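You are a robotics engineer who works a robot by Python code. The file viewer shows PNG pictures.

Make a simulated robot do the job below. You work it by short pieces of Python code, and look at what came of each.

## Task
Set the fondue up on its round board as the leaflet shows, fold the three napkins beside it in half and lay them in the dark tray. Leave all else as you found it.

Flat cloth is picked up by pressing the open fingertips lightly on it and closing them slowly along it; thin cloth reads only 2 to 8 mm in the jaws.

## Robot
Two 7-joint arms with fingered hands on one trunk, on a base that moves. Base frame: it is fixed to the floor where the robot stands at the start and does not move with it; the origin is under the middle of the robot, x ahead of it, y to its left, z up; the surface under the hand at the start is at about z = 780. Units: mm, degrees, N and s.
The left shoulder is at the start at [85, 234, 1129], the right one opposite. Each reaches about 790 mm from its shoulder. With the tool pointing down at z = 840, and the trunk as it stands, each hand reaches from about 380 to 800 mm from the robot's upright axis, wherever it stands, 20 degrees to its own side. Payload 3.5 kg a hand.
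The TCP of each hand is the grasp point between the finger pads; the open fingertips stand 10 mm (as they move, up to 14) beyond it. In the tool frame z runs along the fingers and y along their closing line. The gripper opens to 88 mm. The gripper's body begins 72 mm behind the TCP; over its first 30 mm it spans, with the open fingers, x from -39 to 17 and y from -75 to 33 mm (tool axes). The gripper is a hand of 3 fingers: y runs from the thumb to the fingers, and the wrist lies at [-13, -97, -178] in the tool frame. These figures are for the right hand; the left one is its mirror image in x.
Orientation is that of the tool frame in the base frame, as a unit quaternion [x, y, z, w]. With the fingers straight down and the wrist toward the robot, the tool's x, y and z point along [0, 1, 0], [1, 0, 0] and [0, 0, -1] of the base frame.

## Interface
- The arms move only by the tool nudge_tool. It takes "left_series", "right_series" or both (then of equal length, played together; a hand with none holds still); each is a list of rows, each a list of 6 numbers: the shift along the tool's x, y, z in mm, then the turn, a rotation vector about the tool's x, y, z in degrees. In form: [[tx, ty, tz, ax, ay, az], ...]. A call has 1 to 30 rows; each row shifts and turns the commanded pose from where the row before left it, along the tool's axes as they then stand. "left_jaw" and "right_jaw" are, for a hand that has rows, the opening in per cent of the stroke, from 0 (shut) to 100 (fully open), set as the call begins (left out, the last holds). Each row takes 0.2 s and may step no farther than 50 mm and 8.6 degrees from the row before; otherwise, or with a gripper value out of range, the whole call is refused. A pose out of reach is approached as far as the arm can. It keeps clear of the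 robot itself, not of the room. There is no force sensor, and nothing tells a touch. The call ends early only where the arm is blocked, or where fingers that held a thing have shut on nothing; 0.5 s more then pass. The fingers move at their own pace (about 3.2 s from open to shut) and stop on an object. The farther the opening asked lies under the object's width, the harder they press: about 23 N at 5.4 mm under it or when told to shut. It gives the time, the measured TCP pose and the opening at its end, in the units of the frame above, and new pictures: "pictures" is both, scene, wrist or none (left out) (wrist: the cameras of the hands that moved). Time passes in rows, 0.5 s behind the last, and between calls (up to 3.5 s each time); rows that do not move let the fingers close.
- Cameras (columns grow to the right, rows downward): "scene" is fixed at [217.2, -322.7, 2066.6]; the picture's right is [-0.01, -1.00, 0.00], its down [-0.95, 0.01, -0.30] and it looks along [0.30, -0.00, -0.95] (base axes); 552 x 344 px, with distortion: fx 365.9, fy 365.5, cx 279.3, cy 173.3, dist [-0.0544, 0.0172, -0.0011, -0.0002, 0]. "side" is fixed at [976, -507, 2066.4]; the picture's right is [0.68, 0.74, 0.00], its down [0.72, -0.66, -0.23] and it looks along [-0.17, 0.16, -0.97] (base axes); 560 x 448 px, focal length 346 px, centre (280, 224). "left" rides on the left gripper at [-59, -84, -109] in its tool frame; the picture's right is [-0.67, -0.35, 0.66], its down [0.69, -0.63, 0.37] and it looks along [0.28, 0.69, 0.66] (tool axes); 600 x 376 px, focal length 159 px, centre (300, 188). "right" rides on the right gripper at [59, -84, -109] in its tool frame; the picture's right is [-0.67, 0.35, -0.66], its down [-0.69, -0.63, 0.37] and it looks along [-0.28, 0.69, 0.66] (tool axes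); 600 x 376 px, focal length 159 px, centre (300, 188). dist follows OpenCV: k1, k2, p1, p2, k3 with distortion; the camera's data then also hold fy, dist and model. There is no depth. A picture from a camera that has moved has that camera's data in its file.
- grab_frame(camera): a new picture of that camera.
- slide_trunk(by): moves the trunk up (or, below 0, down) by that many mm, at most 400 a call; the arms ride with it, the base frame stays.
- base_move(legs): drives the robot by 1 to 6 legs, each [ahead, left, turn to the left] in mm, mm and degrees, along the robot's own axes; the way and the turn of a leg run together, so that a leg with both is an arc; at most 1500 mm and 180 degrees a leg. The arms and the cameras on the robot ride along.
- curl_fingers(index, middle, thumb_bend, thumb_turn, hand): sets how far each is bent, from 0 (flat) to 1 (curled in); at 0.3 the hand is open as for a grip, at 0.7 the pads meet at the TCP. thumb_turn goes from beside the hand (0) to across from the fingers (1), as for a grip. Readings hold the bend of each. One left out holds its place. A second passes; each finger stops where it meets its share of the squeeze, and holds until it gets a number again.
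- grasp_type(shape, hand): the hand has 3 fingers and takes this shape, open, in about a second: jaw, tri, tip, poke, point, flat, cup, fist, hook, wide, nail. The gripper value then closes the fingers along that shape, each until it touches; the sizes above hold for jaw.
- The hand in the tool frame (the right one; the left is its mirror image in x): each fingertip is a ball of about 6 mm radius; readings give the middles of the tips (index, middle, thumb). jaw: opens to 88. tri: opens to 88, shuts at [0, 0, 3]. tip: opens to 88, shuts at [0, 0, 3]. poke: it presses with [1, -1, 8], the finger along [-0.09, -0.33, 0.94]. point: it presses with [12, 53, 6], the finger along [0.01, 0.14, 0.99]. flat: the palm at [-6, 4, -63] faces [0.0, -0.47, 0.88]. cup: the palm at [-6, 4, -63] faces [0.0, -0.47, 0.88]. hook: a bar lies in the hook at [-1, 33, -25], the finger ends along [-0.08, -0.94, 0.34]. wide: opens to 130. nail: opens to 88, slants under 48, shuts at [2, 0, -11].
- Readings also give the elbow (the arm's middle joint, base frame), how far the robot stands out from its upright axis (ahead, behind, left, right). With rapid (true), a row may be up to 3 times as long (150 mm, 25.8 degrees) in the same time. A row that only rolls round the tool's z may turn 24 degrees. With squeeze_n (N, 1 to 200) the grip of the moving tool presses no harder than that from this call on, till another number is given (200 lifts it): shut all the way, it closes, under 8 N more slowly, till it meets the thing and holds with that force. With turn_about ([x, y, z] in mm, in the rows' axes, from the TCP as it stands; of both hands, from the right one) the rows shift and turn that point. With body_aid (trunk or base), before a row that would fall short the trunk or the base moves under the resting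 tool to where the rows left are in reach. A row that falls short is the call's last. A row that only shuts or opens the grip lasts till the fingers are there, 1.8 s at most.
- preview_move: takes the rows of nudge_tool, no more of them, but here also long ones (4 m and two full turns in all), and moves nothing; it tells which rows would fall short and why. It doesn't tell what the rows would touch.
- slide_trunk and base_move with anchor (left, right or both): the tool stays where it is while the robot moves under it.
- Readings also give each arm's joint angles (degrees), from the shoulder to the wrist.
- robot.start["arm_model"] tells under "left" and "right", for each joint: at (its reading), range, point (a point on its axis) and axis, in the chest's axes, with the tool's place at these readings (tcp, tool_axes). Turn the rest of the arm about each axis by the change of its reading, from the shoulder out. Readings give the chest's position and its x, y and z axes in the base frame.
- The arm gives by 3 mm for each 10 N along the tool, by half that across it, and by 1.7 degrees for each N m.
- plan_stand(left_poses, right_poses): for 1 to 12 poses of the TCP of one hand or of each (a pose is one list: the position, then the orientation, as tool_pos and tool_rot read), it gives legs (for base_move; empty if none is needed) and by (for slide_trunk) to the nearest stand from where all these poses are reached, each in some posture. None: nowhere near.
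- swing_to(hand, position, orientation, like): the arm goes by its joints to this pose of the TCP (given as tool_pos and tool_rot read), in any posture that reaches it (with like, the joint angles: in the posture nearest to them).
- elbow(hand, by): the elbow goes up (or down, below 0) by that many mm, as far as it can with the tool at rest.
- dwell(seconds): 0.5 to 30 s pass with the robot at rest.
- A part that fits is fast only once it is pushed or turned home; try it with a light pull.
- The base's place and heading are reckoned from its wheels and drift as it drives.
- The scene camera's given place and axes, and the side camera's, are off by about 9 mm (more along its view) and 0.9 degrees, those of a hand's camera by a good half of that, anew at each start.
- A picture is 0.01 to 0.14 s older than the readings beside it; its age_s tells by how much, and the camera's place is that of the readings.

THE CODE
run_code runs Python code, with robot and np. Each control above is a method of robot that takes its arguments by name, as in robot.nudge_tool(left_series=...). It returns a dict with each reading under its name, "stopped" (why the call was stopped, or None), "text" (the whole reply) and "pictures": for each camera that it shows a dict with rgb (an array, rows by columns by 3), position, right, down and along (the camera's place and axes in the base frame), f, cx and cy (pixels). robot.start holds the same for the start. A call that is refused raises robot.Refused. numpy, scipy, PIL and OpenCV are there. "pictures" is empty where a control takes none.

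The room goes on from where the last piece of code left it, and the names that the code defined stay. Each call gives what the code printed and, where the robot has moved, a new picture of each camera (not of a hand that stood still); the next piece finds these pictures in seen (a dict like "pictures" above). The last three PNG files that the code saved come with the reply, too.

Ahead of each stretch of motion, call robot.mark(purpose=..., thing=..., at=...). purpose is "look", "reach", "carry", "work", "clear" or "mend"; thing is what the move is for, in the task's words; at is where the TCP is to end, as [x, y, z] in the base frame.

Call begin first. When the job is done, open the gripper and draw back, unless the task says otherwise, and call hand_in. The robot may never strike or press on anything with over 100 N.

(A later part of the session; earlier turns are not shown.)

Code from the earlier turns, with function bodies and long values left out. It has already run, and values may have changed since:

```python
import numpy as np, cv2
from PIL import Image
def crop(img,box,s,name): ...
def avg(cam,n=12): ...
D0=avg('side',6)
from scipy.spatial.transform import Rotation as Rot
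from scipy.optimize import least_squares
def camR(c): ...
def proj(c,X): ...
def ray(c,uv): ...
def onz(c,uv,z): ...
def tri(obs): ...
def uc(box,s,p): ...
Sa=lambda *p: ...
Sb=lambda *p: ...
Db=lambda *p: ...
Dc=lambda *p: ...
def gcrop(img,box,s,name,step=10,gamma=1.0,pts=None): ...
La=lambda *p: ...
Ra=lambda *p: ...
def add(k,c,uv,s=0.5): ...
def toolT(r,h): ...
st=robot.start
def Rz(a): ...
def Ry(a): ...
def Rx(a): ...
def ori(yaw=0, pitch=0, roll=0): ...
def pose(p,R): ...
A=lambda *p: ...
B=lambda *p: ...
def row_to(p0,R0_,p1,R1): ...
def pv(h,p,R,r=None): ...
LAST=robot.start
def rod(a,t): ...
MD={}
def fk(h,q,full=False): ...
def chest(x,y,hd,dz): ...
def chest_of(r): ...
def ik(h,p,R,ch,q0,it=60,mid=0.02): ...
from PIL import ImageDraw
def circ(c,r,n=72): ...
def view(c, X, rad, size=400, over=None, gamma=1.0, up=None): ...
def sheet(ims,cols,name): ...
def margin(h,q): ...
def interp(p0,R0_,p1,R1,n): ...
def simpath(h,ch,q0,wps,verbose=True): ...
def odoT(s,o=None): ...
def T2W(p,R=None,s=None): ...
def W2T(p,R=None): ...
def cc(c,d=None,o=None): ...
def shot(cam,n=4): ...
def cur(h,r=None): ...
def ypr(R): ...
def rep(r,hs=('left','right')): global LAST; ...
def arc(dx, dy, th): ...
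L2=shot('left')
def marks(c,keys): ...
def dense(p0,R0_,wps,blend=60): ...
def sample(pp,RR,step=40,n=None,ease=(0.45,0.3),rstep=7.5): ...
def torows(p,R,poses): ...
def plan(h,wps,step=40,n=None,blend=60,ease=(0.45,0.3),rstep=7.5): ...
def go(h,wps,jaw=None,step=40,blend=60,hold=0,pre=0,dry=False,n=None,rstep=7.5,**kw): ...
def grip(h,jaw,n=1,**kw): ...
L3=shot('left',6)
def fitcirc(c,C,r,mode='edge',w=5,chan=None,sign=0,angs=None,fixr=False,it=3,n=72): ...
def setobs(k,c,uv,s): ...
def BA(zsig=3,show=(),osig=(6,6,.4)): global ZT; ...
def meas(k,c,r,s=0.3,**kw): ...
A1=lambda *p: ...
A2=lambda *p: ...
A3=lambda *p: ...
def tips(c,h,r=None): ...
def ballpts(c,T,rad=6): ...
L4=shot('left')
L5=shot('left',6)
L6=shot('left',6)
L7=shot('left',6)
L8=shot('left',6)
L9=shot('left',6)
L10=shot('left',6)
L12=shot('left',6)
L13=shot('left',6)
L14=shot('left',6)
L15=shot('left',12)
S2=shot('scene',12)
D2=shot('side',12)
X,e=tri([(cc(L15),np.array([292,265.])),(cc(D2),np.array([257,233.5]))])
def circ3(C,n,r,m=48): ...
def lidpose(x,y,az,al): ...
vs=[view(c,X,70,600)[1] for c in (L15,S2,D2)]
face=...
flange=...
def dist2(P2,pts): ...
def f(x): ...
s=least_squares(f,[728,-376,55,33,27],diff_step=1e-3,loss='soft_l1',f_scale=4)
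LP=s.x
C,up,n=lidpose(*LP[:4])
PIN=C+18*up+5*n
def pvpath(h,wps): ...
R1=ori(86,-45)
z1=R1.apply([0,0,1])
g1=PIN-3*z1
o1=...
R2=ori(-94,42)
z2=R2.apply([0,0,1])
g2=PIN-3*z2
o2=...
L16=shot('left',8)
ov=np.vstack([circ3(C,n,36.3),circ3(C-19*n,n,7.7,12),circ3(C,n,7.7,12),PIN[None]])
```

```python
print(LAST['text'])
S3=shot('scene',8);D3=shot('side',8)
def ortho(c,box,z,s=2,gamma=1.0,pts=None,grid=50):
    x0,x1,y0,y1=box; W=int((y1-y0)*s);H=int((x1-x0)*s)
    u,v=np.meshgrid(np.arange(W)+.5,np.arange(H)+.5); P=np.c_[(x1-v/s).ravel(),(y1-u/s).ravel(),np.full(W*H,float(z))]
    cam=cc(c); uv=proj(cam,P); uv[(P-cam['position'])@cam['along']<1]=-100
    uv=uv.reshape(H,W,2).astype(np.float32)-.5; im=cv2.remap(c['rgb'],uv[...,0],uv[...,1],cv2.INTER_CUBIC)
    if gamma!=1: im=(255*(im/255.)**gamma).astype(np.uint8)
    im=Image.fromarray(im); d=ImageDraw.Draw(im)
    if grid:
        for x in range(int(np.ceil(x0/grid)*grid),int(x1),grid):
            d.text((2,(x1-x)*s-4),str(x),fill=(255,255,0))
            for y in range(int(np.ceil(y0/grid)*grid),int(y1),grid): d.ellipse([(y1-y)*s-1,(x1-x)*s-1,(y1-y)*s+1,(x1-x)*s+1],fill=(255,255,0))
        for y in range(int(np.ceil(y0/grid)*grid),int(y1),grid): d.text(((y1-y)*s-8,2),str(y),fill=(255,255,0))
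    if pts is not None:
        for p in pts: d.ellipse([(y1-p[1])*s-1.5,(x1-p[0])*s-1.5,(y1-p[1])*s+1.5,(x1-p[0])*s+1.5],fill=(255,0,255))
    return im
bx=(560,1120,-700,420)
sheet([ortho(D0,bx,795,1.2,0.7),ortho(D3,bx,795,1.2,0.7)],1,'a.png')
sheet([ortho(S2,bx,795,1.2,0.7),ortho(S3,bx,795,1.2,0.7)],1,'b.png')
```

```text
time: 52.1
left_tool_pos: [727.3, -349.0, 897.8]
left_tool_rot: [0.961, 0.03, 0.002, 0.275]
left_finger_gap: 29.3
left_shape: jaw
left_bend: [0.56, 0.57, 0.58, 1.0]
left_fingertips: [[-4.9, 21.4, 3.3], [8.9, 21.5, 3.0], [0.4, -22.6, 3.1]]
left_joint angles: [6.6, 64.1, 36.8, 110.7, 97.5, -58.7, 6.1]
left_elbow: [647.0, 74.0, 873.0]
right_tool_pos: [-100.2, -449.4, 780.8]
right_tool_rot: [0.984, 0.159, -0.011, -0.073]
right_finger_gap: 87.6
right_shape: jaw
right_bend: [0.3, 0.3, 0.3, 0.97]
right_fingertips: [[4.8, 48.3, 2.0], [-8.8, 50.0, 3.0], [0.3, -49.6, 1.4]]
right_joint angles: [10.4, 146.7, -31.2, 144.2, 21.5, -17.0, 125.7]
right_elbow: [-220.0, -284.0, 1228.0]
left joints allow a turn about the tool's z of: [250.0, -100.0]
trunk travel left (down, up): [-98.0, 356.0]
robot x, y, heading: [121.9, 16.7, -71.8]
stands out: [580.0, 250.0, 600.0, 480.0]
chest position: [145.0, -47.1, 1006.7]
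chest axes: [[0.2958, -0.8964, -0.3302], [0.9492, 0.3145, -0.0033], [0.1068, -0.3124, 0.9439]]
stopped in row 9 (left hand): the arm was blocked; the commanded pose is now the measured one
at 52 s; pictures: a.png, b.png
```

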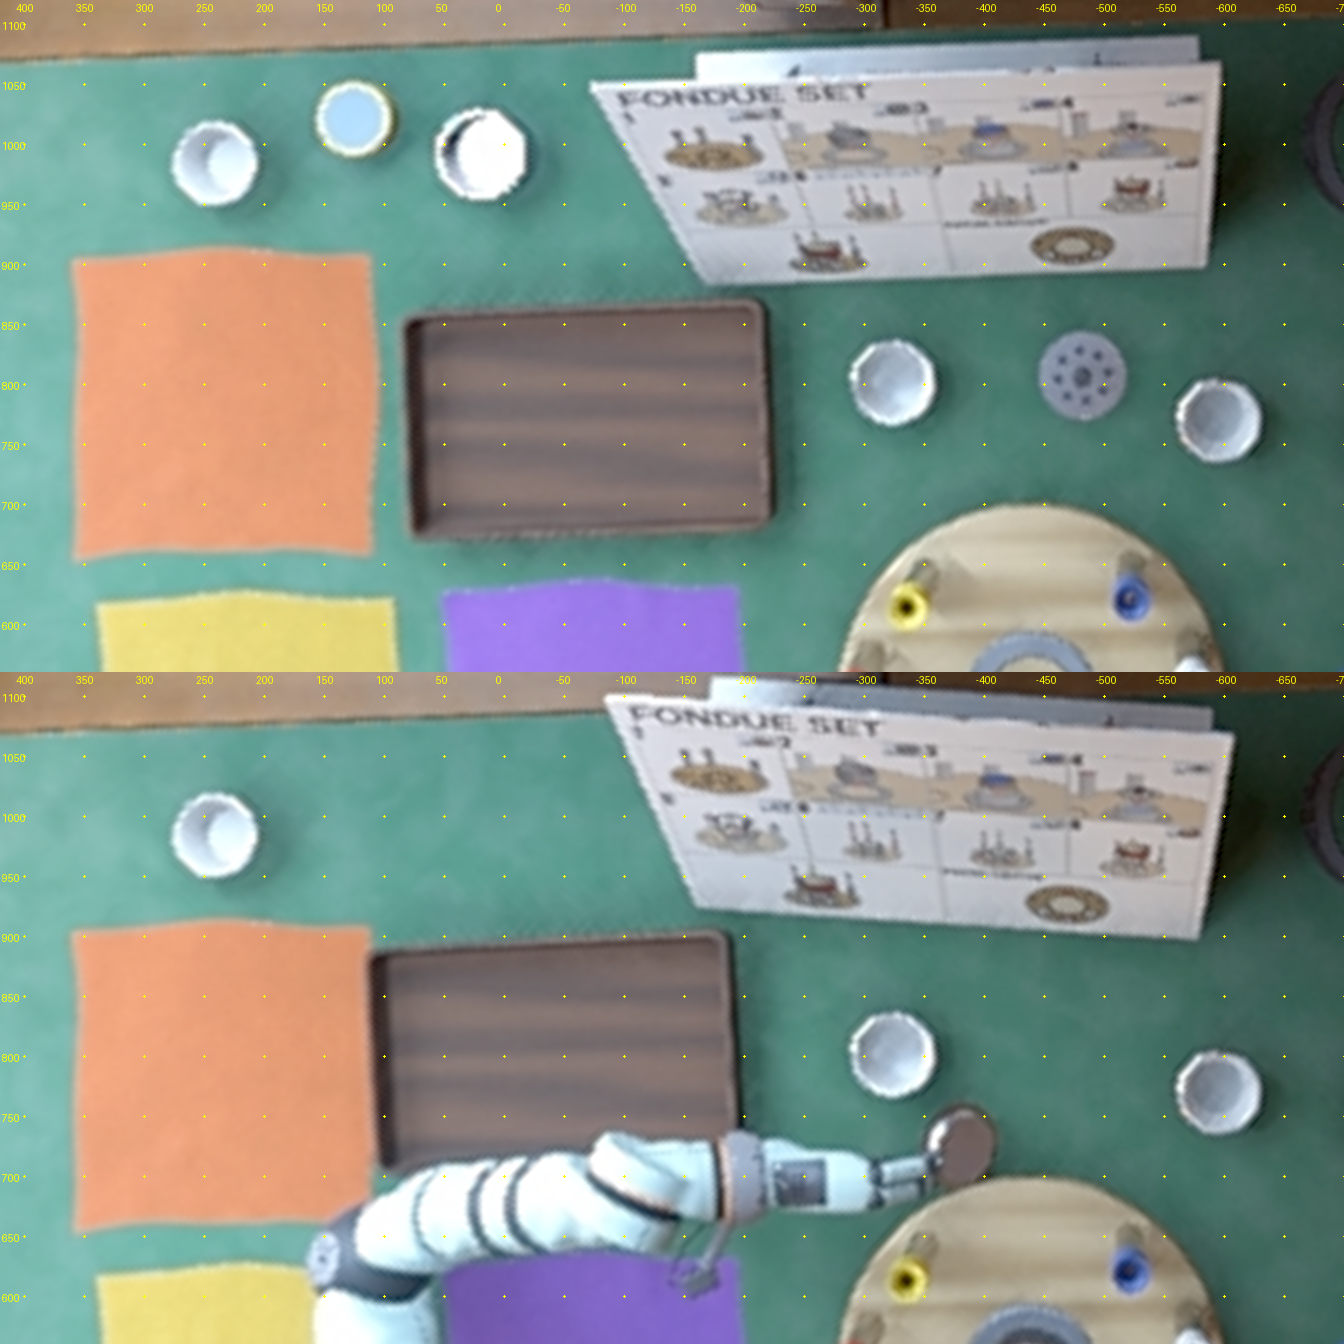

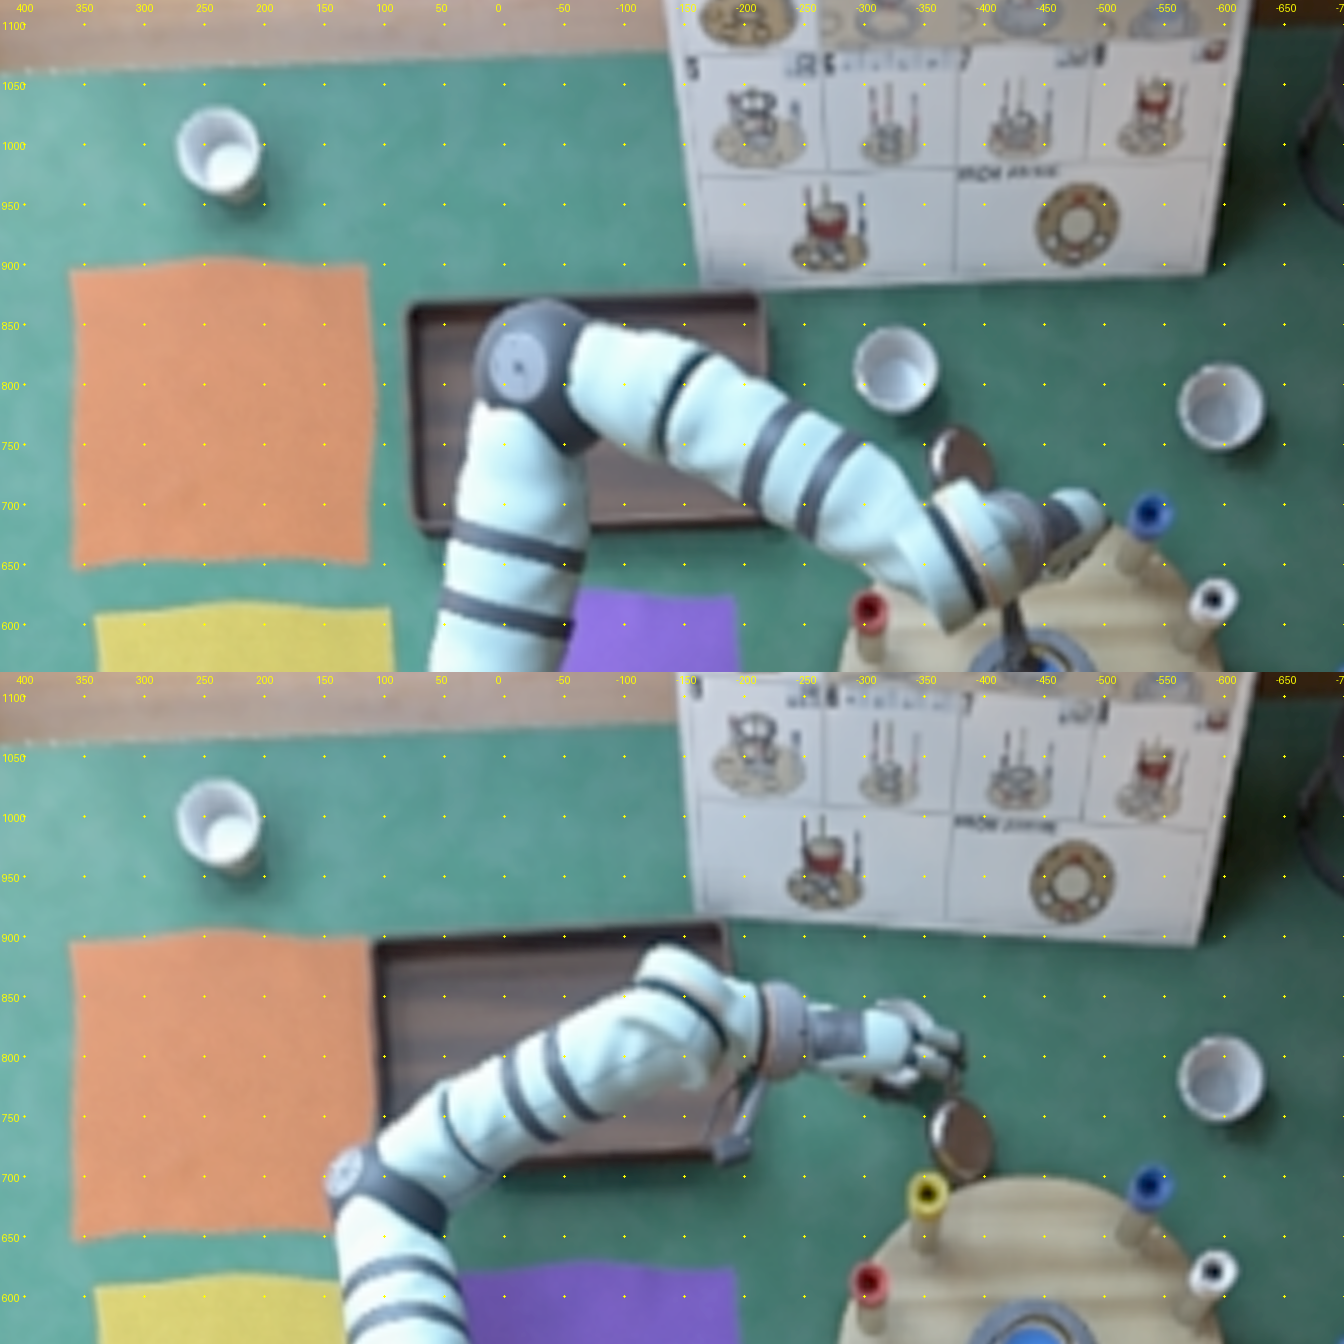

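```python
def jac(h,q):
    pp,RR,P,Ax=fk(h,q,True); return np.r_[np.cross(Ax,pp-P).T/1000,Ax.T],P,pp,RR
def selfm(h,q0,span=60,ds=2.):
    p0,R0_=fk(h,q0); out={0:np.array(q0,float)}
    for sg in(1,-1):
        q=np.array(q0,float); prev=None
        for i in range(1,span):
            J,P,pp,RR=jac(h,q); nv=np.linalg.svd(J)[2][-1]
            if prev is None: 
                e1=fk(h,q+nv*.1,True)[2][3]-P[3]; nv*=sg*np.sign(e1[2]+1e-9)
            elif nv@prev<0: nv=-nv
            prev=nv; q=q+nv*ds
            for k in range(2):
                J,P,pp,RR=jac(h,q); e=np.r_[(p0-pp)/1000,Rot.from_matrix(R0_@RR.T).as_rotvec()]; q=q+np.degrees(np.linalg.pinv(J)@e)
            out[sg*i]=q.copy()
    return out
logs=[('left',c['rd']) for c in (L2,L3,L4,L5,L6,L8,L9,L10,L13,L14,L15,L16)]+[('left',st),('right',st),('right',LAST)]
for h,r in logs:
    q0=r[h+'_joint angles']; M=selfm(h,q0,45,3.); ks=sorted(M); ch=chest_of(r)
    man=[];sv=[];sv2=[];ez=[];jl=[]
    for k in ks:
        J,P,_,_=jac(h,M[k]); s=np.linalg.svd(J)[1]; man.append(s.prod()); sv.append(s[-1]); J2=J*np.r_[1,1,1,.2,.2,.2][:,None]; sv2.append(np.linalg.svd(J2)[1][-1])
        ez.append((ch[1]@P[3]+ch[0])[2]); rg=MD[h]['rng']; jl.append(-(((M[k]-rg.mean(1))/(rg[:,1]-rg[:,0]))**2).sum())
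    i0=ks.index(0)
    def lm(a):
        i=i0
        while 0<i<len(a)-1 and max(a[i-1],a[i+1])>a[i]: i+= 1 if a[i+1]>a[i-1] else -1
        return (ks[i]*3,round(ez[i]))
    print(h,np.round(q0),'ez',round(ez[i0]),'man',lm(man),'sv',lm(sv),'sv2',lm(sv2),'jl',lm(jl), round(man[i0],3))
```

```text
left [ 126.   52.  -71.  104.  114. -111.  116.] ez 1138 man (33, 1196) sv (18, 1170) sv2 (9, 1154) jl (-9, 1122) 0.04
left [ 118.  136. -112.   72.   99.  -64.   54.] ez 1066 man (-132, 900) sv (-45, 988) sv2 (-132, 900) jl (78, 1147) 0.017
left [ 123.  132. -130.   68.   97.  -49.   53.] ez 1055 man (-132, 875) sv (-132, 875) sv2 (-132, 875) jl (99, 1122) 0.012
left [102.  82. -80. 122.  88. -95. 120.] ez 1068 man (12, 1085) sv (36, 1118) sv2 (30, 1109) jl (-57, 969) 0.029
left [100.  80. -81. 122.  85. -94. 122.] ez 1059 man (12, 1076) sv (36, 1110) sv2 (30, 1102) jl (-57, 957) 0.029
left [ 137.  133. -132.   41.  107.  -58.   32.] ez 1034 man (-132, 956) sv (-132, 956) sv2 (-129, 955) jl (132, 1094) 0.007
left [ 140.  135. -139.   43.  104.  -53.   33.] ez 1020 man (-132, 931) sv (-132, 931) sv2 (-132, 931) jl (132, 1082) 0.008
left [103.  82. -76. 122.  93. -99. 120.] ez 1070 man (21, 1099) sv (42, 1128) sv2 (36, 1120) jl (-45, 995) 0.029
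left [ 89.  82. -69.  68.  94. -66.  54.] ez 1034 man (-12, 1020) sv (-15, 1017) sv2 (-132, 877) jl (-87, 915) 0.028
left [ 84.  80. -70.  69.  90. -60.  55.] ez 1018 man (-132, 854) sv (-24, 988) sv2 (-132, 854) jl (-87, 894) 0.027
left [109.  88. -73. 112. 103. -99. 103.] ez 1094 man (24, 1120) sv (18, 1114) sv2 (33, 1129) jl (-51, 1024) 0.031
left [  7.  64.  37. 111.  98. -59.   6.] ez 872 man (-60, 775) sv (-45, 789) sv2 (-54, 780) jl (0, 872) 0.021
left [  90.   29.  -35.   93.  105. -147.  118.] ez 1115 man (90, 1285) sv (81, 1269) sv2 (51, 1211) jl (51, 1211) 0.027
right [ 16. 139. -33. 144.  45. -23. 102.] ez 1330 man (90, 1372) sv (81, 1369) sv2 (63, 1363) jl (-45, 1280) 0.007
right [ 10. 147. -31. 144.  22. -17. 126.] ez 1230 man (51, 1244) sv (39, 1241) sv2 (27, 1239) jl (-81, 1168) 0.01
at 52 s; pictures: none, as the robot has not moved
```

```python
def integ(h,r,wps,W=np.ones(7),nullf=None,step=8,q0=None,ch=None,start=None):
    ch=ch or chest_of(r); q=np.array(r[h+'_joint angles'] if q0 is None else q0,float)
    p,R=start or cur(h,r); pp,RR=dense(p,R,wps,60); poses=sample(pp,RR,step,None,(1,1),step/5.)
    pm,Rm=fk(h,q); dp=pm-ch[1].T@(p-ch[0]); out=[]
    for pt,Rt in poses:
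        pt=ch[1].T@(pt-ch[0])+dp; Rt=ch[1].T@Rt.as_matrix()
        for k in range(2):
            J,P,p_,R_=jac(h,q); e=np.r_[(pt-p_)/1000,Rot.from_matrix(Rt@R_.T).as_rotvec()]
            Jw=J*W; q=q+np.degrees(W*(Jw.T@np.linalg.solve(Jw@Jw.T+1e-6*np.eye(6),e)))
        if nullf is not None:
            J=jac(h,q)[0]; nv=np.linalg.svd(J)[2][-1]; q=q+nv*nullf(h,q,nv)
        out.append((q.copy(),ch[1]@fk(h,q,True)[2][3]+ch[0]))
    return out
cases=[(L2,L3,[([720,-290,990],ori(-38),150),([930,10,930],ori(-5),60)]),(L3,L4,[]),
(L4,L5,[([990,10,900],ori(0),60),([740,-270,985],ori(-35),120),([545,-436,975],ori(-50),60)]),
(L7,L8,[([542,-431,965],ori(-50),50),([740,-270,965],ori(-35),120),([985,95,910],ori(2),60)]),
(L12,L13,[([561,-441,945],ori(-50),40),([765,-472,940],ori(-50),60)]),
(L15,L16,[([715,-385,945],ori(-75,15),50)])]
for a,b,w in cases:
    o=integ('left',a['rd'],w+[cur('left',b['rd'])]); print(o[-1][0].round(0),o[-1][1].round(0),'| real',np.round(b['rd']['left_joint angles']),b['rd']['left_elbow'])
o=integ('left',L15['rd'],[([715,-385,945],ori(-75,15),50),(g2-55*z2,R2),(g2,R2)])
for x in o[::4]: print(x[0].round(0),x[1].round(0))
```

```text
[ 121.  136. -113.   71.   97.  -66.   54.] [ 623.  144. 1061.] | real [ 118.  136. -112.   72.   99.  -64.   54.] [623.0, 141.0, 1067.0]
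[ 122.  132. -130.   68.   97.  -49.   53.] [ 637.  125. 1057.] | real [ 123.  132. -130.   68.   97.  -49.   53.] [635.0, 126.0, 1056.0]
[104.  81. -82. 121.  88. -94. 120.] [ 663. -130. 1070.] | real [102.  82. -80. 122.  88. -95. 120.] [662.0, -129.1, 1068.0]
[ 137.  133. -131.   41.  105.  -59.   32.] [ 640.  121. 1034.] | real [ 137.  133. -132.   41.  107.  -58.   32.] [641.0, 118.0, 1035.0]
[ 90.  82. -70.  68.  95. -66.  54.] [ 672. -119. 1035.] | real [ 89.  82. -69.  68.  94. -66.  54.] [671.0, -119.0, 1035.0]
[ 127.  127. -121.  112.  141.  -13.  -41.] [ 648.  100. 1062.] | real [  7.  64.  37. 111.  98. -59.   6.] [647.0, 74.0, 873.0]
[108.  90. -72. 112. 102. -97. 100.] [ 668.  -90. 1093.]
[104.  97. -70. 114.  97. -85.  88.] [ 673.  -53. 1092.]
[100. 104. -70. 115.  94. -72.  74.] [ 673.  -17. 1093.]
[ 98. 110. -71. 114.  94. -59.  60.] [ 668.   14. 1097.]
[ 95. 115. -74. 113.  95. -45.  44.] [ 661.   39. 1101.]
[ 94. 119. -79. 113.  98. -31.  29.] [ 654.   59. 1104.]
[ 94. 122. -86. 114. 106. -16.  10.] [ 649.   74. 1104.]
[ 114.  125. -110.  114.  133.  -11.  -29.] [ 649.   90. 1081.]
[ 143.  132. -136.  111.  146.  -16.  -52.] [ 646.  110. 1027.]
[ 158.  142. -147.  106.  150.  -26.  -62.] [634. 119. 968.]
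[ 169.  146. -156.  101.  151.  -28.  -68.] [633. 104. 935.]
at 52 s; pictures: none, as the robot has not moved
```

```python
def summ(h,o,every=None):
    Q=np.array([x[0] for x in o]); E=np.array([x[1] for x in o]); rg=MD[h]['rng']; mg=np.minimum(Q-rg[:,0],rg[:,1]-Q).min(0)
    return 'end q %s elbow %s | min elbow z %d | margins %s | min|j6| %d'%(Q[-1].round(0).astype(int).tolist(),E[-1].round(0).astype(int).tolist(),E[:,2].min(),mg.round(0).astype(int).tolist(),abs(Q[:,5]).min())
def chain(h,q,ch,start,segs,verbose=True):
    allo=[]
    for nm,w in segs:
        o=integ(h,None,w,q0=q,ch=ch,start=start); q=o[-1][0]; start=(np.array(w[-1][0],float),w[-1][1]); allo+=o
        if verbose: print('  ',nm,summ(h,o))
    return q,start,allo
ch=chest_of(LAST); M=selfm('left',LAST['left_joint angles'],70,4.)
for k in sorted(M):
    if k>=0 and k%5==0: print(k,M[k].round(0),(ch[1]@fk('left',M[k],True)[2][3]+ch[0]).round(0))
def segs(pitch):
    R2=ori(-94,pitch); z2=R2.apply([0,0,1]); g2=PIN-3*z2
    return [('grasp',[(g2-45*z2,R2),(g2,R2)]),('lift',[(g2+[0,0,70],R2)]),('lay',[([770,-220,890],ori(-50,-10)),([770,-100,820],ori(-10,-58))]),('knob',[([780,-100,860],ori(-10,-45)),([755,-100,810],ori(-30,0))]),('cup',[([750,-110,960],ori(-35)),([540,-436,960],ori(-50)),([540,-436,850],ori(-50))]),('bowl',[([540,-436,960],ori(-50)),([740,-270,965],ori(-35)),([984,230,900],ori(20)),([984,230,800],ori(20))])]
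for k in (0,15,25,35):
  for pitch in (32,40):
    print(k,pitch); chain('left',M[k],ch,cur('left'),segs(pitch))
```

```text
0 [  7.  64.  37. 111.  98. -59.   6.] [650.  75. 872.]
5 [ -3.  73.  36. 110. 100. -45.   3.] [660.  98. 922.]
10 [-15.  82.  38. 109. 104. -32.  -1.] [665. 109. 971.]
15 [-27.  88.  43. 109. 110. -22.  -7.] [ 665.  110. 1012.]
20 [-38.  92.  49. 108. 119. -15. -17.] [ 663.  107. 1040.]
25 [-48.  94.  55. 108. 130. -12. -28.] [ 661.  104. 1057.]
30 [-56.  96.  61. 108. 142.  -9. -40.] [ 660.  101. 1069.]
35 [-62.  97.  66. 107. 155.  -8. -52.] [ 659.   98. 1078.]
40 [-68.  97.  71. 107. 169.  -8. -65.] [ 658.   96. 1085.]
45 [-74.  98.  75. 107. 182.  -7. -78.] [ 657.   93. 1091.]
50 [-80.  98.  80. 107. 195.  -8. -91.] [ 655.   91. 1098.]
55 [ -87.   98.   86.  107.  209.   -8. -103.] [ 654.   88. 1104.]
60 [ -95.   98.   92.  107.  221.   -9. -115.] [ 653.   84. 1112.]
65 [-105.   98.  100.  107.  233.  -11. -124.] [ 651.   79. 1122.]
0 32
   grasp end q [12, 55, 29, 102, 103, -59, -15] elbow [630, 55, 826] | min elbow z 825 | margins [73, 78, 110, 34, 58, 104, 157] | min|j6| 58
   lift end q [12, 64, 32, 104, 107, -61, -6] elbow [655, 53, 868] | min elbow z 830 | margins [78, 79, 115, 40, 57, 103, 158] | min|j6| 58
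   lay end q [-41, 96, 44, 75, 156, -117, 78] elbow [666, 96, 1049] | min elbow z 872 | margins [25, 51, 90, 34, 8, 47, 94] | min|j6| 61
   knob end q [-27, 52, 60, 131, 85, -101, 71] elbow [573, 211, 890] | min elbow z 889 | margins [23, 53, 83, 13, 10, 44, 84] | min|j6| 100
   cup end q [-56, 139, 75, 113, 90, -81, 115] elbow [635, -117, 1111] | min elbow z 895 | margins [10, 8, 61, 13, 49, 52, 57] | min|j6| 81
   bowl end q [-29, 62, 75, 55, 71, -80, 47] elbow [604, 199, 937] | min elbow z 936 | margins [11, 9, 61, 30, 55, 57, 58] | min|j6| 79
0 40
   grasp end q [12, 47, 32, 102, 106, -57, -25] elbow [607, 52, 795] | min elbow z 795 | margins [72, 70, 109, 34, 55, 106, 147] | min|j6| 56
   lift end q [13, 56, 35, 105, 107, -58, -13] elbow [636, 53, 834] | min elbow z 799 | margins [78, 71, 112, 39, 57, 106, 149] | min|j6| 56
   lay end q [-42, 96, 44, 75, 156, -116, 78] elbow [666, 95, 1050] | min elbow z 838 | margins [24, 51, 90, 32, 8, 48, 94] | min|j6| 57
   knob end q [-28, 52, 60, 131, 85, -100, 71] elbow [573, 213, 894] | min elbow z 894 | margins [22, 52, 83, 13, 10, 45, 85] | min|j6| 99
   cup end q [-56, 139, 76, 113, 90, -82, 115] elbow [635, -117, 1109] | min elbow z 899 | margins [10, 8, 60, 13, 49, 53, 57] | min|j6| 81
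   bowl end q [-30, 62, 74, 55, 72, -79, 47] elbow [604, 200, 939] | min elbow z 938 | margins [11, 9, 61, 30, 55, 58, 58] | min|j6| 79
15 32
   grasp end q [-2, 79, 18, 102, 122, -28, -33] elbow [668, 87, 937] | min elbow z 936 | margins [42, 60, 107, 36, 40, 134, 139] | min|j6| 22
   lift end q [-9, 86, 30, 103, 125, -31, -24] elbow [673, 89, 982] | min elbow z 942 | margins [57, 61, 117, 41, 39, 133, 140] | min|j6| 27
   lay end q [-68, 100, 60, 74, 160, -107, 69] elbow [663, 82, 1081] | min elbow z 989 | margins [-2, 47, 73, 35, 4, 57, 103] | min|j6| 30
   knob end q [-51, 63, 63, 130, 80, -76, 74] elbow [580, 234, 997] | min elbow z 997 | margins [-1, 48, 73, 14, 6, 56, 94] | min|j6| 75
   cup end q [-77, 138, 99, 113, 88, -93, 115] elbow [648, -115, 1067] | min elbow z 1000 | margins [-11, 9, 42, 14, 53, 58, 57] | min|j6| 76
   bowl end q [-46, 67, 61, 54, 87, -65, 50] elbow [601, 213, 991] | min elbow z 990 | margins [-10, 9, 42, 30, 57, 59, 57] | min|j6| 65
15 40
   grasp end q [1, 67, 21, 102, 123, -31, -40] elbow [648, 92, 880] | min elbow z 879 | margins [42, 61, 107, 35, 39, 131, 132] | min|j6| 21
   lift end q [-4, 76, 29, 104, 125, -30, -31] elbow [664, 96, 932] | min elbow z 885 | margins [62, 71, 118, 40, 39, 133, 133] | min|j6| 30
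   lay end q [-73, 101, 64, 74, 160, -106, 68] elbow [662, 79, 1085] | min elbow z 941 | margins [-7, 46, 70, 34, 4, 58, 104] | min|j6| 24
   knob end q [-56, 65, 64, 130, 79, -71, 75] elbow [580, 233, 1018] | min elbow z 1017 | margins [-6, 47, 71, 14, 6, 58, 96] | min|j6| 71
   cup end q [-81, 139, 105, 113, 88, -96, 115] elbow [650, -115, 1056] | min elbow z 1021 | margins [-15, 8, 36, 14, 53, 56, 57] | min|j6| 72
   bowl end q [-49, 69, 58, 54, 91, -62, 50] elbow [601, 212, 1003] | min elbow z 1003 | margins [-14, 9, 36, 30, 57, 57, 57] | min|j6| 61
25 32
   grasp end q [-8, 87, 14, 101, 143, -19, -51] elbow [674, 83, 980] | min elbow z 979 | margins [24, 53, 97, 37, 21, 143, 121] | min|j6| 13
   lift end q [-22, 94, 34, 102, 144, -22, -41] elbow [672, 87, 1025] | min elbow z 985 | margins [44, 53, 113, 42, 20, 142, 121] | min|j6| 19
   lay end q [-88, 102, 76, 73, 162, -103, 64] elbow [661, 72, 1095] | min elbow z 1032 | margins [-22, 45, 59, 36, 2, 61, 108] | min|j6| 21
   knob end q [-71, 69, 69, 129, 74, -59, 79] elbow [582, 221, 1076] | min elbow z 1075 | margins [-22, 46, 62, 15, 4, 61, 93] | min|j6| 58
   cup end q [-96, 142, 123, 113, 87, -105, 114] elbow [653, -116, 1017] | min elbow z 1017 | margins [-30, 5, 17, 14, 55, 47, 58] | min|j6| 59
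   bowl end q [-60, 74, 49, 54, 104, -50, 48] elbow [607, 204, 1040] | min elbow z 1020 | margins [-30, 5, 17, 29, 54, 47, 58] | min|j6| 50
25 40
   grasp end q [-4, 75, 17, 101, 139, -23, -55] elbow [660, 96, 919] | min elbow z 918 | margins [25, 54, 98, 36, 23, 140, 117] | min|j6| 12
   lift end q [-12, 84, 29, 104, 142, -22, -47] elbow [668, 100, 974] | min elbow z 925 | margins [54, 63, 118, 40, 22, 142, 117] | min|j6| 21
   lay end q [-106, 102, 90, 73, 163, -100, 61] elbow [660, 65, 1106] | min elbow z 983 | margins [-40, 45, 46, 34, 1, 64, 111] | min|j6| 14
   knob end q [-89, 73, 76, 129, 68, -46, 85] elbow [583, 196, 1130] | min elbow z 1109 | margins [-40, 46, 51, 15, 3, 65, 87] | min|j6| 46
   cup end q [-115, 153, 149, 114, 85, -123, 113] elbow [638, -122, 942] | min elbow z 941 | margins [-63, -6, -21, 14, 54, 29, 53] | min|j6| 46
   bowl end q [-189, 154, 272, 46, 47, -82, 30] elbow [618, 131, 925] | min elbow z 880 | margins [-126, -13, -132, 26, 56, 15, 54] | min|j6| 82
35 32
   grasp end q [-12, 93, 13, 101, 170, -15, -76] elbow [676, 75, 1010] | min elbow z 1009 | margins [10, 51, 87, 37, -6, 147, 96] | min|j6| 9
   lift end q [-38, 99, 44, 101, 165, -19, -61] elbow [669, 80, 1055] | min elbow z 1015 | margins [28, 48, 103, 43, -7, 145, 97] | min|j6| 15
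   lay end q [-120, 102, 101, 73, 164, -98, 59] elbow [659, 58, 1113] | min elbow z 1060 | margins [-54, 45, 37, 36, 0, 66, 113] | min|j6| 16
   knob end q [-102, 74, 82, 129, 62, -38, 90] elbow [583, 174, 1163] | min elbow z 1118 | margins [-53, 46, 43, 15, 1, 67, 82] | min|j6| 37
   cup end q [-198, 55, 200, 120, 81, -41, 125] elbow [534, -166, 1246] | min elbow z 1167 | margins [-132, 73, -53, 13, 54, 110, 47] | min|j6| 35
   bowl end q [-76, 83, 37, 53, 130, -35, 37] elbow [622, 172, 1081] | min elbow z 1080 | margins [-130, 64, -52, 24, 32, 110, 49] | min|j6| 35
35 40
   grasp end q [-7, 81, 14, 101, 163, -18, -77] elbow [668, 94, 951] | min elbow z 951 | margins [13, 52, 90, 37, 0, 145, 95] | min|j6| 9
   lift end q [-21, 90, 31, 103, 166, -18, -69] elbow [670, 97, 1007] | min elbow z 957 | margins [45, 57, 116, 41, -2, 146, 96] | min|j6| 17
   lay end q [-179, 93, 140, 76, 180, -85, 40] elbow [652, 2, 1157] | min elbow z 1015 | margins [-113, 51, 7, 33, -16, 79, 104] | min|j6| 9
   knob end q [-169, 68, 113, 129, 140, 25, 1] elbow [576, -9, 1259] | min elbow z 1165 | margins [-112, 56, 10, 15, -16, 81, 133] | min|j6| 0
   cup end q [-193, 19, 175, 120, 164, 7, 40] elbow [369, -220, 1258] | min elbow z 1258 | margins [-127, 42, -28, 12, -1, 141, 131] | min|j6| 0
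   bowl end q [-93, 94, 28, 51, 173, -27, 12] elbow [640, 129, 1100] | min elbow z 1099 | margins [-126, 43, -28, 24, -9, 129, 131] | min|j6| 0
at 52 s; pictures: none, as the robot has not moved
```

```python
def score(h,o):
    Q=np.array([x[0] for x in o]); E=np.array([x[1] for x in o]); rg=MD[h]['rng']; mg=np.minimum(Q-rg[:,0],rg[:,1]-Q).min(0)
    return mg.min(),int(mg.argmin())+1,E[:,2].min()
R2=ori(-94,32); z2=R2.apply([0,0,1]); g2=PIN-3*z2
res=[]
for k in (10,13):
    q1,s1,o1=chain('left',M[k],ch,cur('left'),[('grasp',[(g2-45*z2,R2),(g2,R2)]),('lift',[(g2+[0,0,70],R2)])])
    for L in [(790,-120),(790,-40),(735,-400),(700,-260),(760,-450)]:
        for yaw in (-40,-10,20,50,80):
            for th in (45,55):
                t=np.array([L[0],L[1],825.])+14*Rz(yaw).apply([1,0,0])
                try:
                    q2,s2,o2=chain('left',q1,ch,s1,[('lay',[(t+[0,0,65],ori(yaw*.8-15,-th*.7)),(t,ori(yaw,-th))]),('knob',[(t+[0,0,45],ori(yaw,-th*.7)),([L[0],L[1],810],ori(yaw-10,0))])],False)
                    res.append((k,L,yaw,th,*[round(v) for v in score('left',o2)],q2.round(0).tolist()))
                except Exception as e: print(e)
for r_ in sorted(res,key=lambda x:-x[4])[:30]: print(r_)
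```

```text
grasp end q [1, 72, 20, 102, 114, -36, -25] elbow [660, 85, 906] | min elbow z 905 | margins [53, 66, 111, 35, 47, 126, 147] | min|j6| 32
   lift end q [-3, 80, 29, 103, 118, -39, -17] elbow [671, 85, 950] | min elbow z 910 | margins [63, 67, 118, 41, 46, 125, 148] | min|j6| 35
   grasp end q [-1, 76, 19, 102, 119, -31, -30] elbow [665, 87, 925] | min elbow z 925 | margins [46, 62, 109, 36, 43, 131, 142] | min|j6| 26
   lift end q [-7, 84, 29, 103, 122, -34, -21] elbow [672, 88, 970] | min elbow z 930 | margins [59, 63, 118, 41, 42, 130, 143] | min|j6| 30
(10, (700, -260), -10, 45, 18, 5, 958, [-42.0, 104.0, 50.0, 126.0, 83.0, -90.0, 125.0])
(13, (700, -260), -40, 45, 15, 5, 979, [-38.0, 92.0, 48.0, 125.0, 79.0, -69.0, 80.0])
(13, (700, -260), -10, 45, 15, 1, 978, [-47.0, 104.0, 55.0, 126.0, 83.0, -89.0, 126.0])
(10, (700, -260), -40, 45, 14, 5, 958, [-32.0, 90.0, 45.0, 126.0, 80.0, -72.0, 79.0])
(10, (790, -120), -40, 45, 10, 1, 957, [-39.0, 63.0, 60.0, 116.0, 93.0, -72.0, 38.0])
(10, (700, -260), 20, 45, 10, 7, 957, [-49.0, 116.0, 55.0, 119.0, 103.0, -108.0, 162.0])
(10, (700, -260), 20, 55, 10, 7, 957, [-49.0, 116.0, 55.0, 119.0, 103.0, -107.0, 162.0])
(13, (700, -260), 20, 45, 10, 7, 977, [-54.0, 116.0, 61.0, 119.0, 103.0, -108.0, 162.0])
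(13, (700, -260), 20, 55, 10, 7, 977, [-54.0, 116.0, 61.0, 119.0, 103.0, -108.0, 162.0])
(10, (790, -120), -40, 55, 6, 1, 948, [-36.0, 62.0, 60.0, 117.0, 93.0, -75.0, 39.0])
(13, (790, -120), -40, 45, 5, 1, 977, [-44.0, 65.0, 60.0, 116.0, 93.0, -68.0, 38.0])
(10, (790, -120), -10, 45, 4, 1, 956, [-53.0, 73.0, 62.0, 123.0, 78.0, -77.0, 89.0])
(13, (790, -120), -40, 55, 2, 1, 966, [-41.0, 64.0, 60.0, 116.0, 93.0, -71.0, 38.0])
(13, (700, -260), -10, 55, 2, 5, 978, [-44.0, 104.0, 52.0, 126.0, 83.0, -89.0, 126.0])
(10, (790, -120), -10, 55, 1, 5, 956, [-51.0, 73.0, 61.0, 123.0, 78.0, -78.0, 88.0])
(10, (790, -40), -40, 45, 1, 1, 940, [-43.0, 50.0, 67.0, 116.0, 101.0, -76.0, 24.0])
(10, (700, -260), -10, 55, 1, 5, 958, [-39.0, 103.0, 47.0, 126.0, 84.0, -90.0, 125.0])
(10, (790, -40), -40, 55, -1, 1, 930, [-40.0, 50.0, 67.0, 116.0, 101.0, -78.0, 25.0])
(13, (790, -120), -10, 45, -1, 1, 976, [-58.0, 75.0, 64.0, 122.0, 77.0, -73.0, 90.0])
(13, (700, -260), -40, 55, -1, 5, 979, [-34.0, 91.0, 46.0, 126.0, 79.0, -71.0, 79.0])
(10, (700, -260), -40, 55, -3, 5, 958, [-28.0, 88.0, 42.0, 126.0, 80.0, -74.0, 79.0])
(13, (790, -120), -10, 55, -3, 1, 976, [-56.0, 74.0, 63.0, 122.0, 78.0, -75.0, 89.0])
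(13, (790, -40), -40, 45, -3, 1, 959, [-47.0, 52.0, 67.0, 116.0, 101.0, -71.0, 23.0])
(10, (790, -120), 20, 45, -4, 1, 956, [-70.0, 87.0, 70.0, 121.0, 86.0, -92.0, 133.0])
(10, (790, -120), 20, 55, -4, 1, 956, [-70.0, 87.0, 71.0, 121.0, 86.0, -92.0, 133.0])
(10, (790, -40), -10, 45, -5, 1, 956, [-57.0, 58.0, 65.0, 125.0, 80.0, -72.0, 73.0])
(10, (790, -40), -10, 55, -5, 1, 956, [-56.0, 58.0, 65.0, 125.0, 80.0, -73.0, 73.0])
(13, (790, -40), -40, 55, -5, 1, 948, [-44.0, 51.0, 67.0, 116.0, 101.0, -74.0, 24.0])
(13, (735, -400), 20, 45, -9, 2, 978, [-38.0, 156.0, 22.0, 82.0, 122.0, -70.0, 135.0])
(13, (790, -120), 20, 45, -10, 1, 976, [-76.0, 88.0, 74.0, 121.0, 85.0, -89.0, 133.0])
at 52 s; pictures: none, as the robot has not moved
```

```python
robot.mark(purpose='mend',thing='burner lid',at=list(map(float,g2)))
r=robot.elbow(hand='left',by=120); rep(r,('left',))
def check(h,wps,minz=880,mm=8):
    o=integ(h,LAST,wps); s=score(h,o); print('model:',summ(h,o)); return s[0]>=mm and s[2]>=minz
w=[(g2-42*z2,R2)]
if check('left',w): go('left',w,step=18)
L17=shot('left',8)
gcrop(L17['rgb'],(240,150,400,300),7,'a.png',10,0.6,proj(cc(L17),ov))
```

```text
t 53.3 stopped: None
left [ 724.7 -351.1  899.7] ypr [-86.2  31.9  -0.6] gap 29.3 q [-21.1, 85.5, 40.1, 109.2, 106.8, -26.0, -4.0] elbow [660.0, 109.0, 996.0]
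model: end q [-9, 76, 30, 104, 122, -36, -27] elbow [658, 105, 939] | min elbow z 938 | margins [47, 63, 109, 35, 42, 128, 145] | min|j6| 26
t 54.8 stopped: None
left [ 727.6 -344.8  854.3] ypr [-94.1  32.3   0.1] gap 29.3 q [-7.9, 76.0, 29.2, 103.7, 122.8, -35.8, -27.9] elbow [656.0, 104.0, 938.0]
at 55 s; pictures: scene, right, left, side, a.png
```

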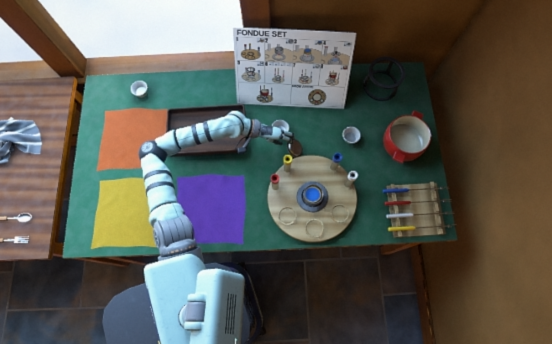

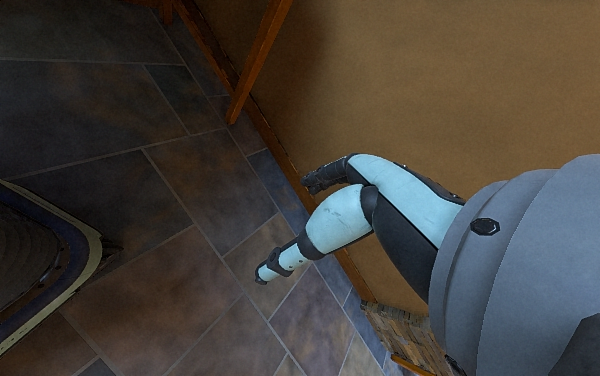

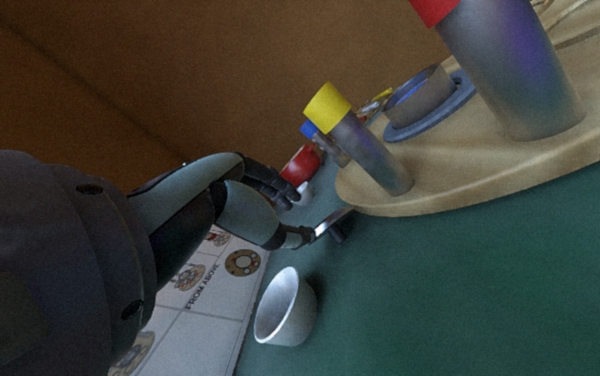

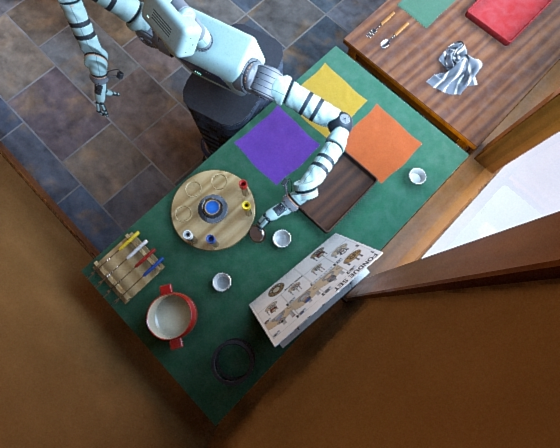

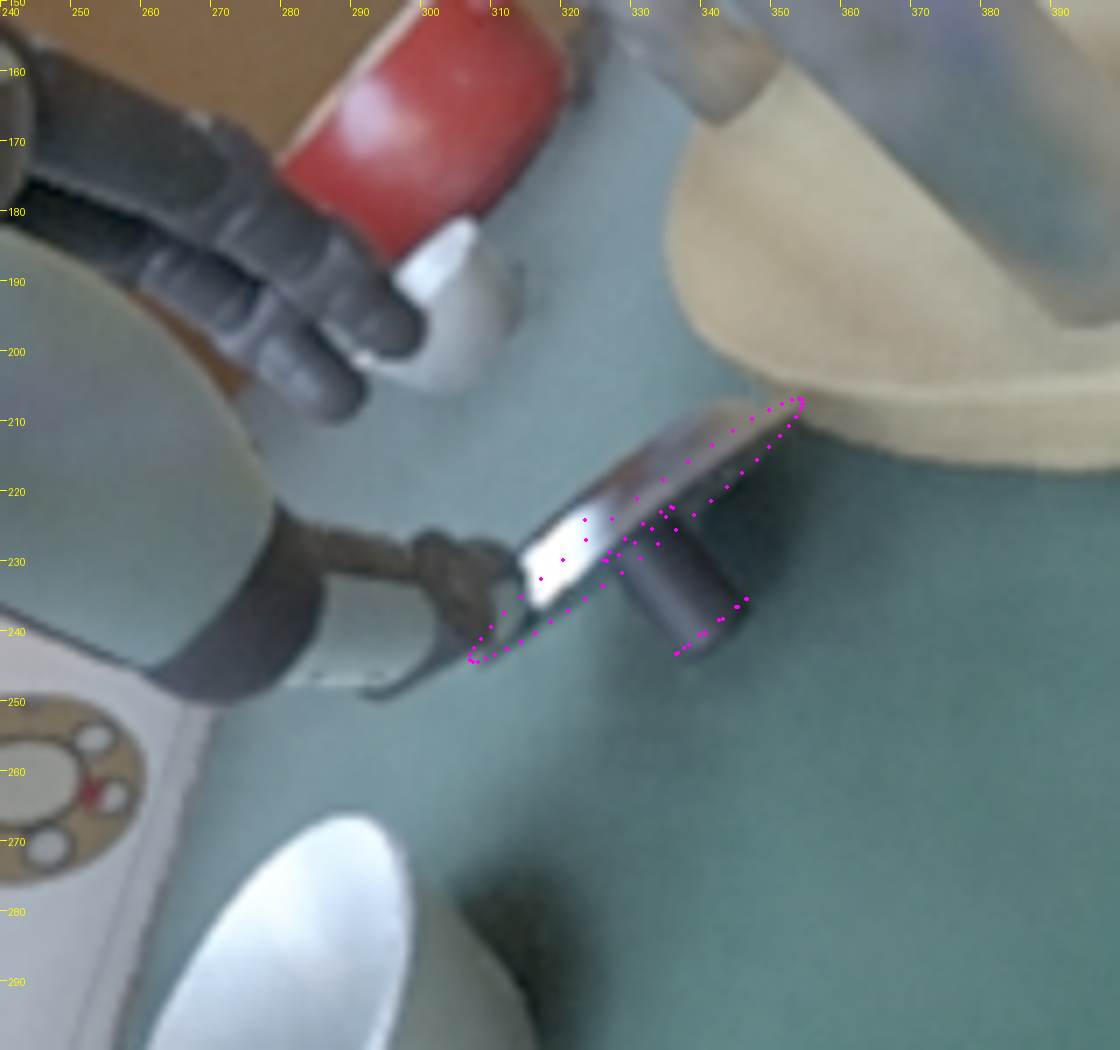

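```python
y2=R2.apply([0,1,0]); g=g2+np.array([0,0.5,-1.0])+R2.apply([-1,0,0])
w=[(g-16*z2-3*y2,R2,6),(g,R2)]
if check('left',w): go('left',w,step=14)
grip('left',0,squeeze_n=15)
L18=shot('left',8)
gcrop(L18['rgb'],(240,150,400,300),7,'a.png',10,0.6,proj(cc(L18),ov))
```

```text
model: end q [-1, 75, 18, 101, 119, -31, -30] elbow [661, 86, 922] | min elbow z 922 | margins [59, 71, 119, 40, 42, 129, 142] | min|j6| 31
t 56.0 stopped: None
left [ 725.9 -365.1  816.9] ypr [-94.3  31.7   0.5] gap 29.3 q [-0.6, 74.6, 18.9, 101.1, 119.0, -32.3, -30.3] elbow [659.0, 86.0, 920.0]
t 57.5 stopped: None
left [ 725.5 -365.2  818.4] ypr [-94.2  32.    0.4] gap 7.0 q [-0.6, 74.5, 19.1, 101.1, 119.0, -32.3, -30.4] elbow [658.0, 86.0, 920.0]
[[-5.3, 9.8, 2.9], [9.1, 10.1, 3.2], [0.2, -8.0, 1.3]]
at 58 s; pictures: scene, left, side, a.png
```

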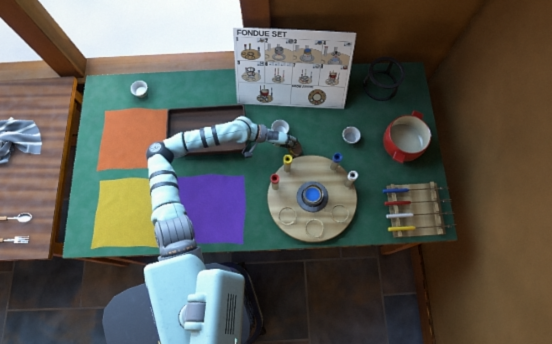

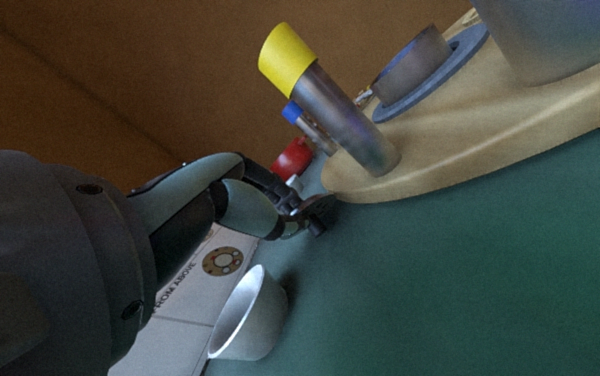

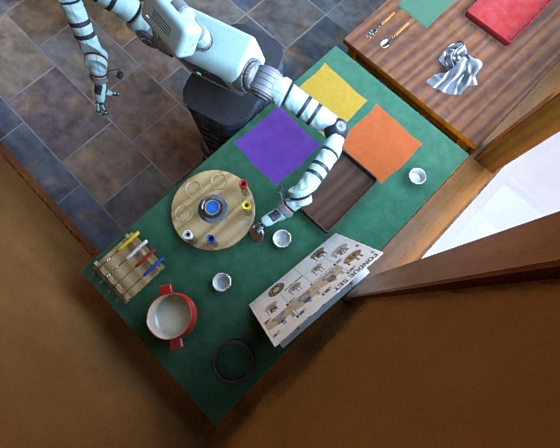

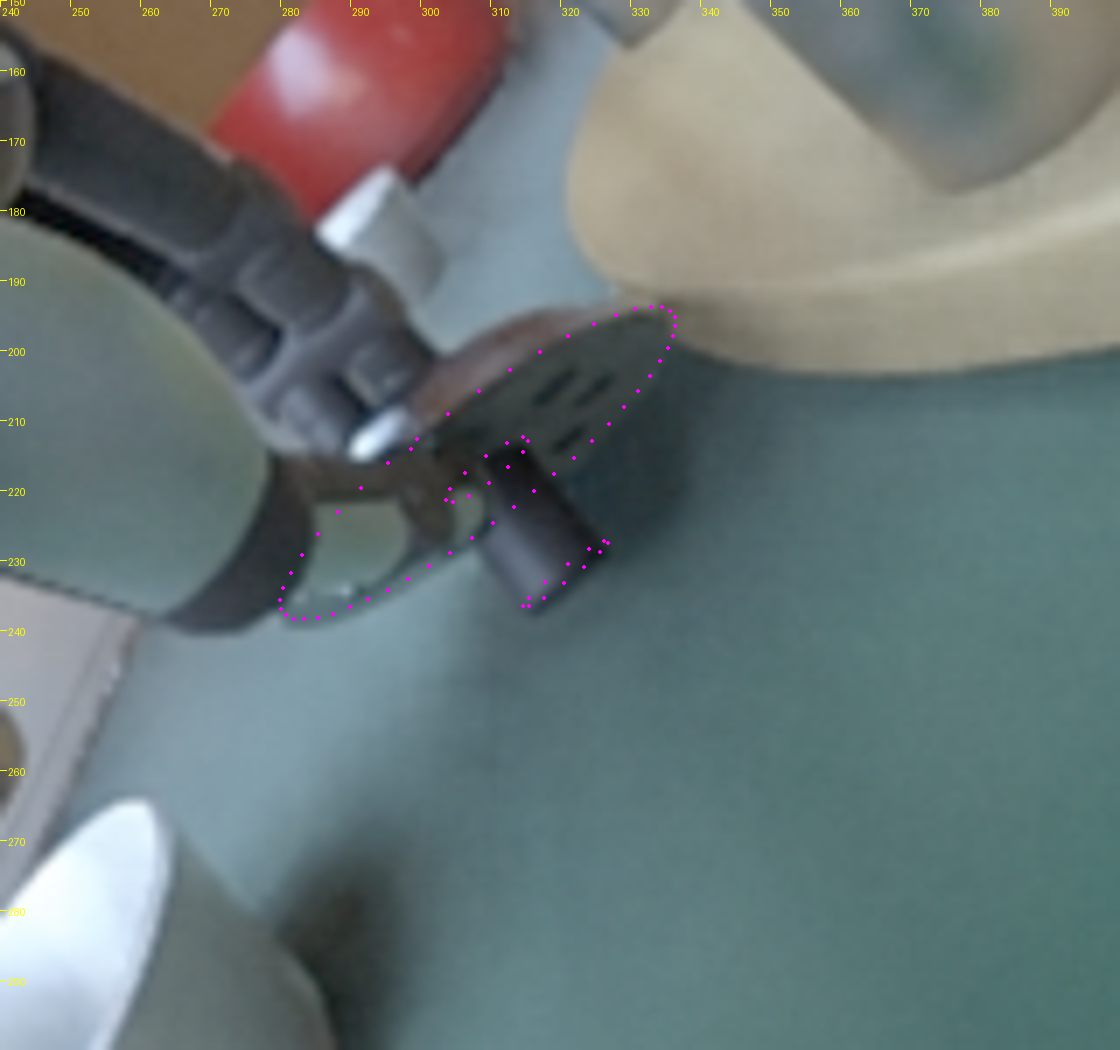

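```python
p,R=cur('left'); RL=ori(-10,-45); tl=np.array([705,-262,0])+14*Rz(-10).apply([1,0,0])
w=[(p+[2,22,48],ori(-90,28),25),([722,-295,868],ori(-50,-8),60),([tl[0],tl[1],848],RL)]
o=integ('left',LAST,w+[([tl[0],tl[1],823],RL)]); print(summ('left',o))
if check('left',w): go('left',w,step=30,rstep=6)
L19=shot('left',8); print(LAST['left_fingertips'])
p,R=cur('left'); p18,R18=cur('left',L18['rd'])
mv=lambda X: p+R.apply(R18.inv().apply(X-p18))
gcrop(L19['rgb'],(240,150,400,300),7,'a.png',10,0.6,proj(cc(L19),mv(ov)))
```

```text
end q [-51, 117, 52, 82, 147, -91, 87] elbow [665, -5, 1096] | min elbow z 932 | margins [15, 30, 88, 32, 16, 67, 82] | min|j6| 28
model: end q [-48, 115, 54, 82, 149, -97, 90] elbow [665, 1, 1097] | min elbow z 932 | margins [18, 32, 88, 32, 15, 67, 82] | min|j6| 28
t 62.2 stopped: None
left [ 719.5 -264.6  847.1] ypr [ -9.7 -45.1   0.5] gap 6.4 q [-44.3, 115.8, 49.3, 81.8, 149.1, -96.8, 89.6] elbow [663.0, -1.0, 1099.0]
[[-5.0, 8.3, 3.6], [7.2, 10.5, 2.6], [-0.1, -8.2, 2.1]]
at 62 s; pictures: scene, left, side, a.png
```

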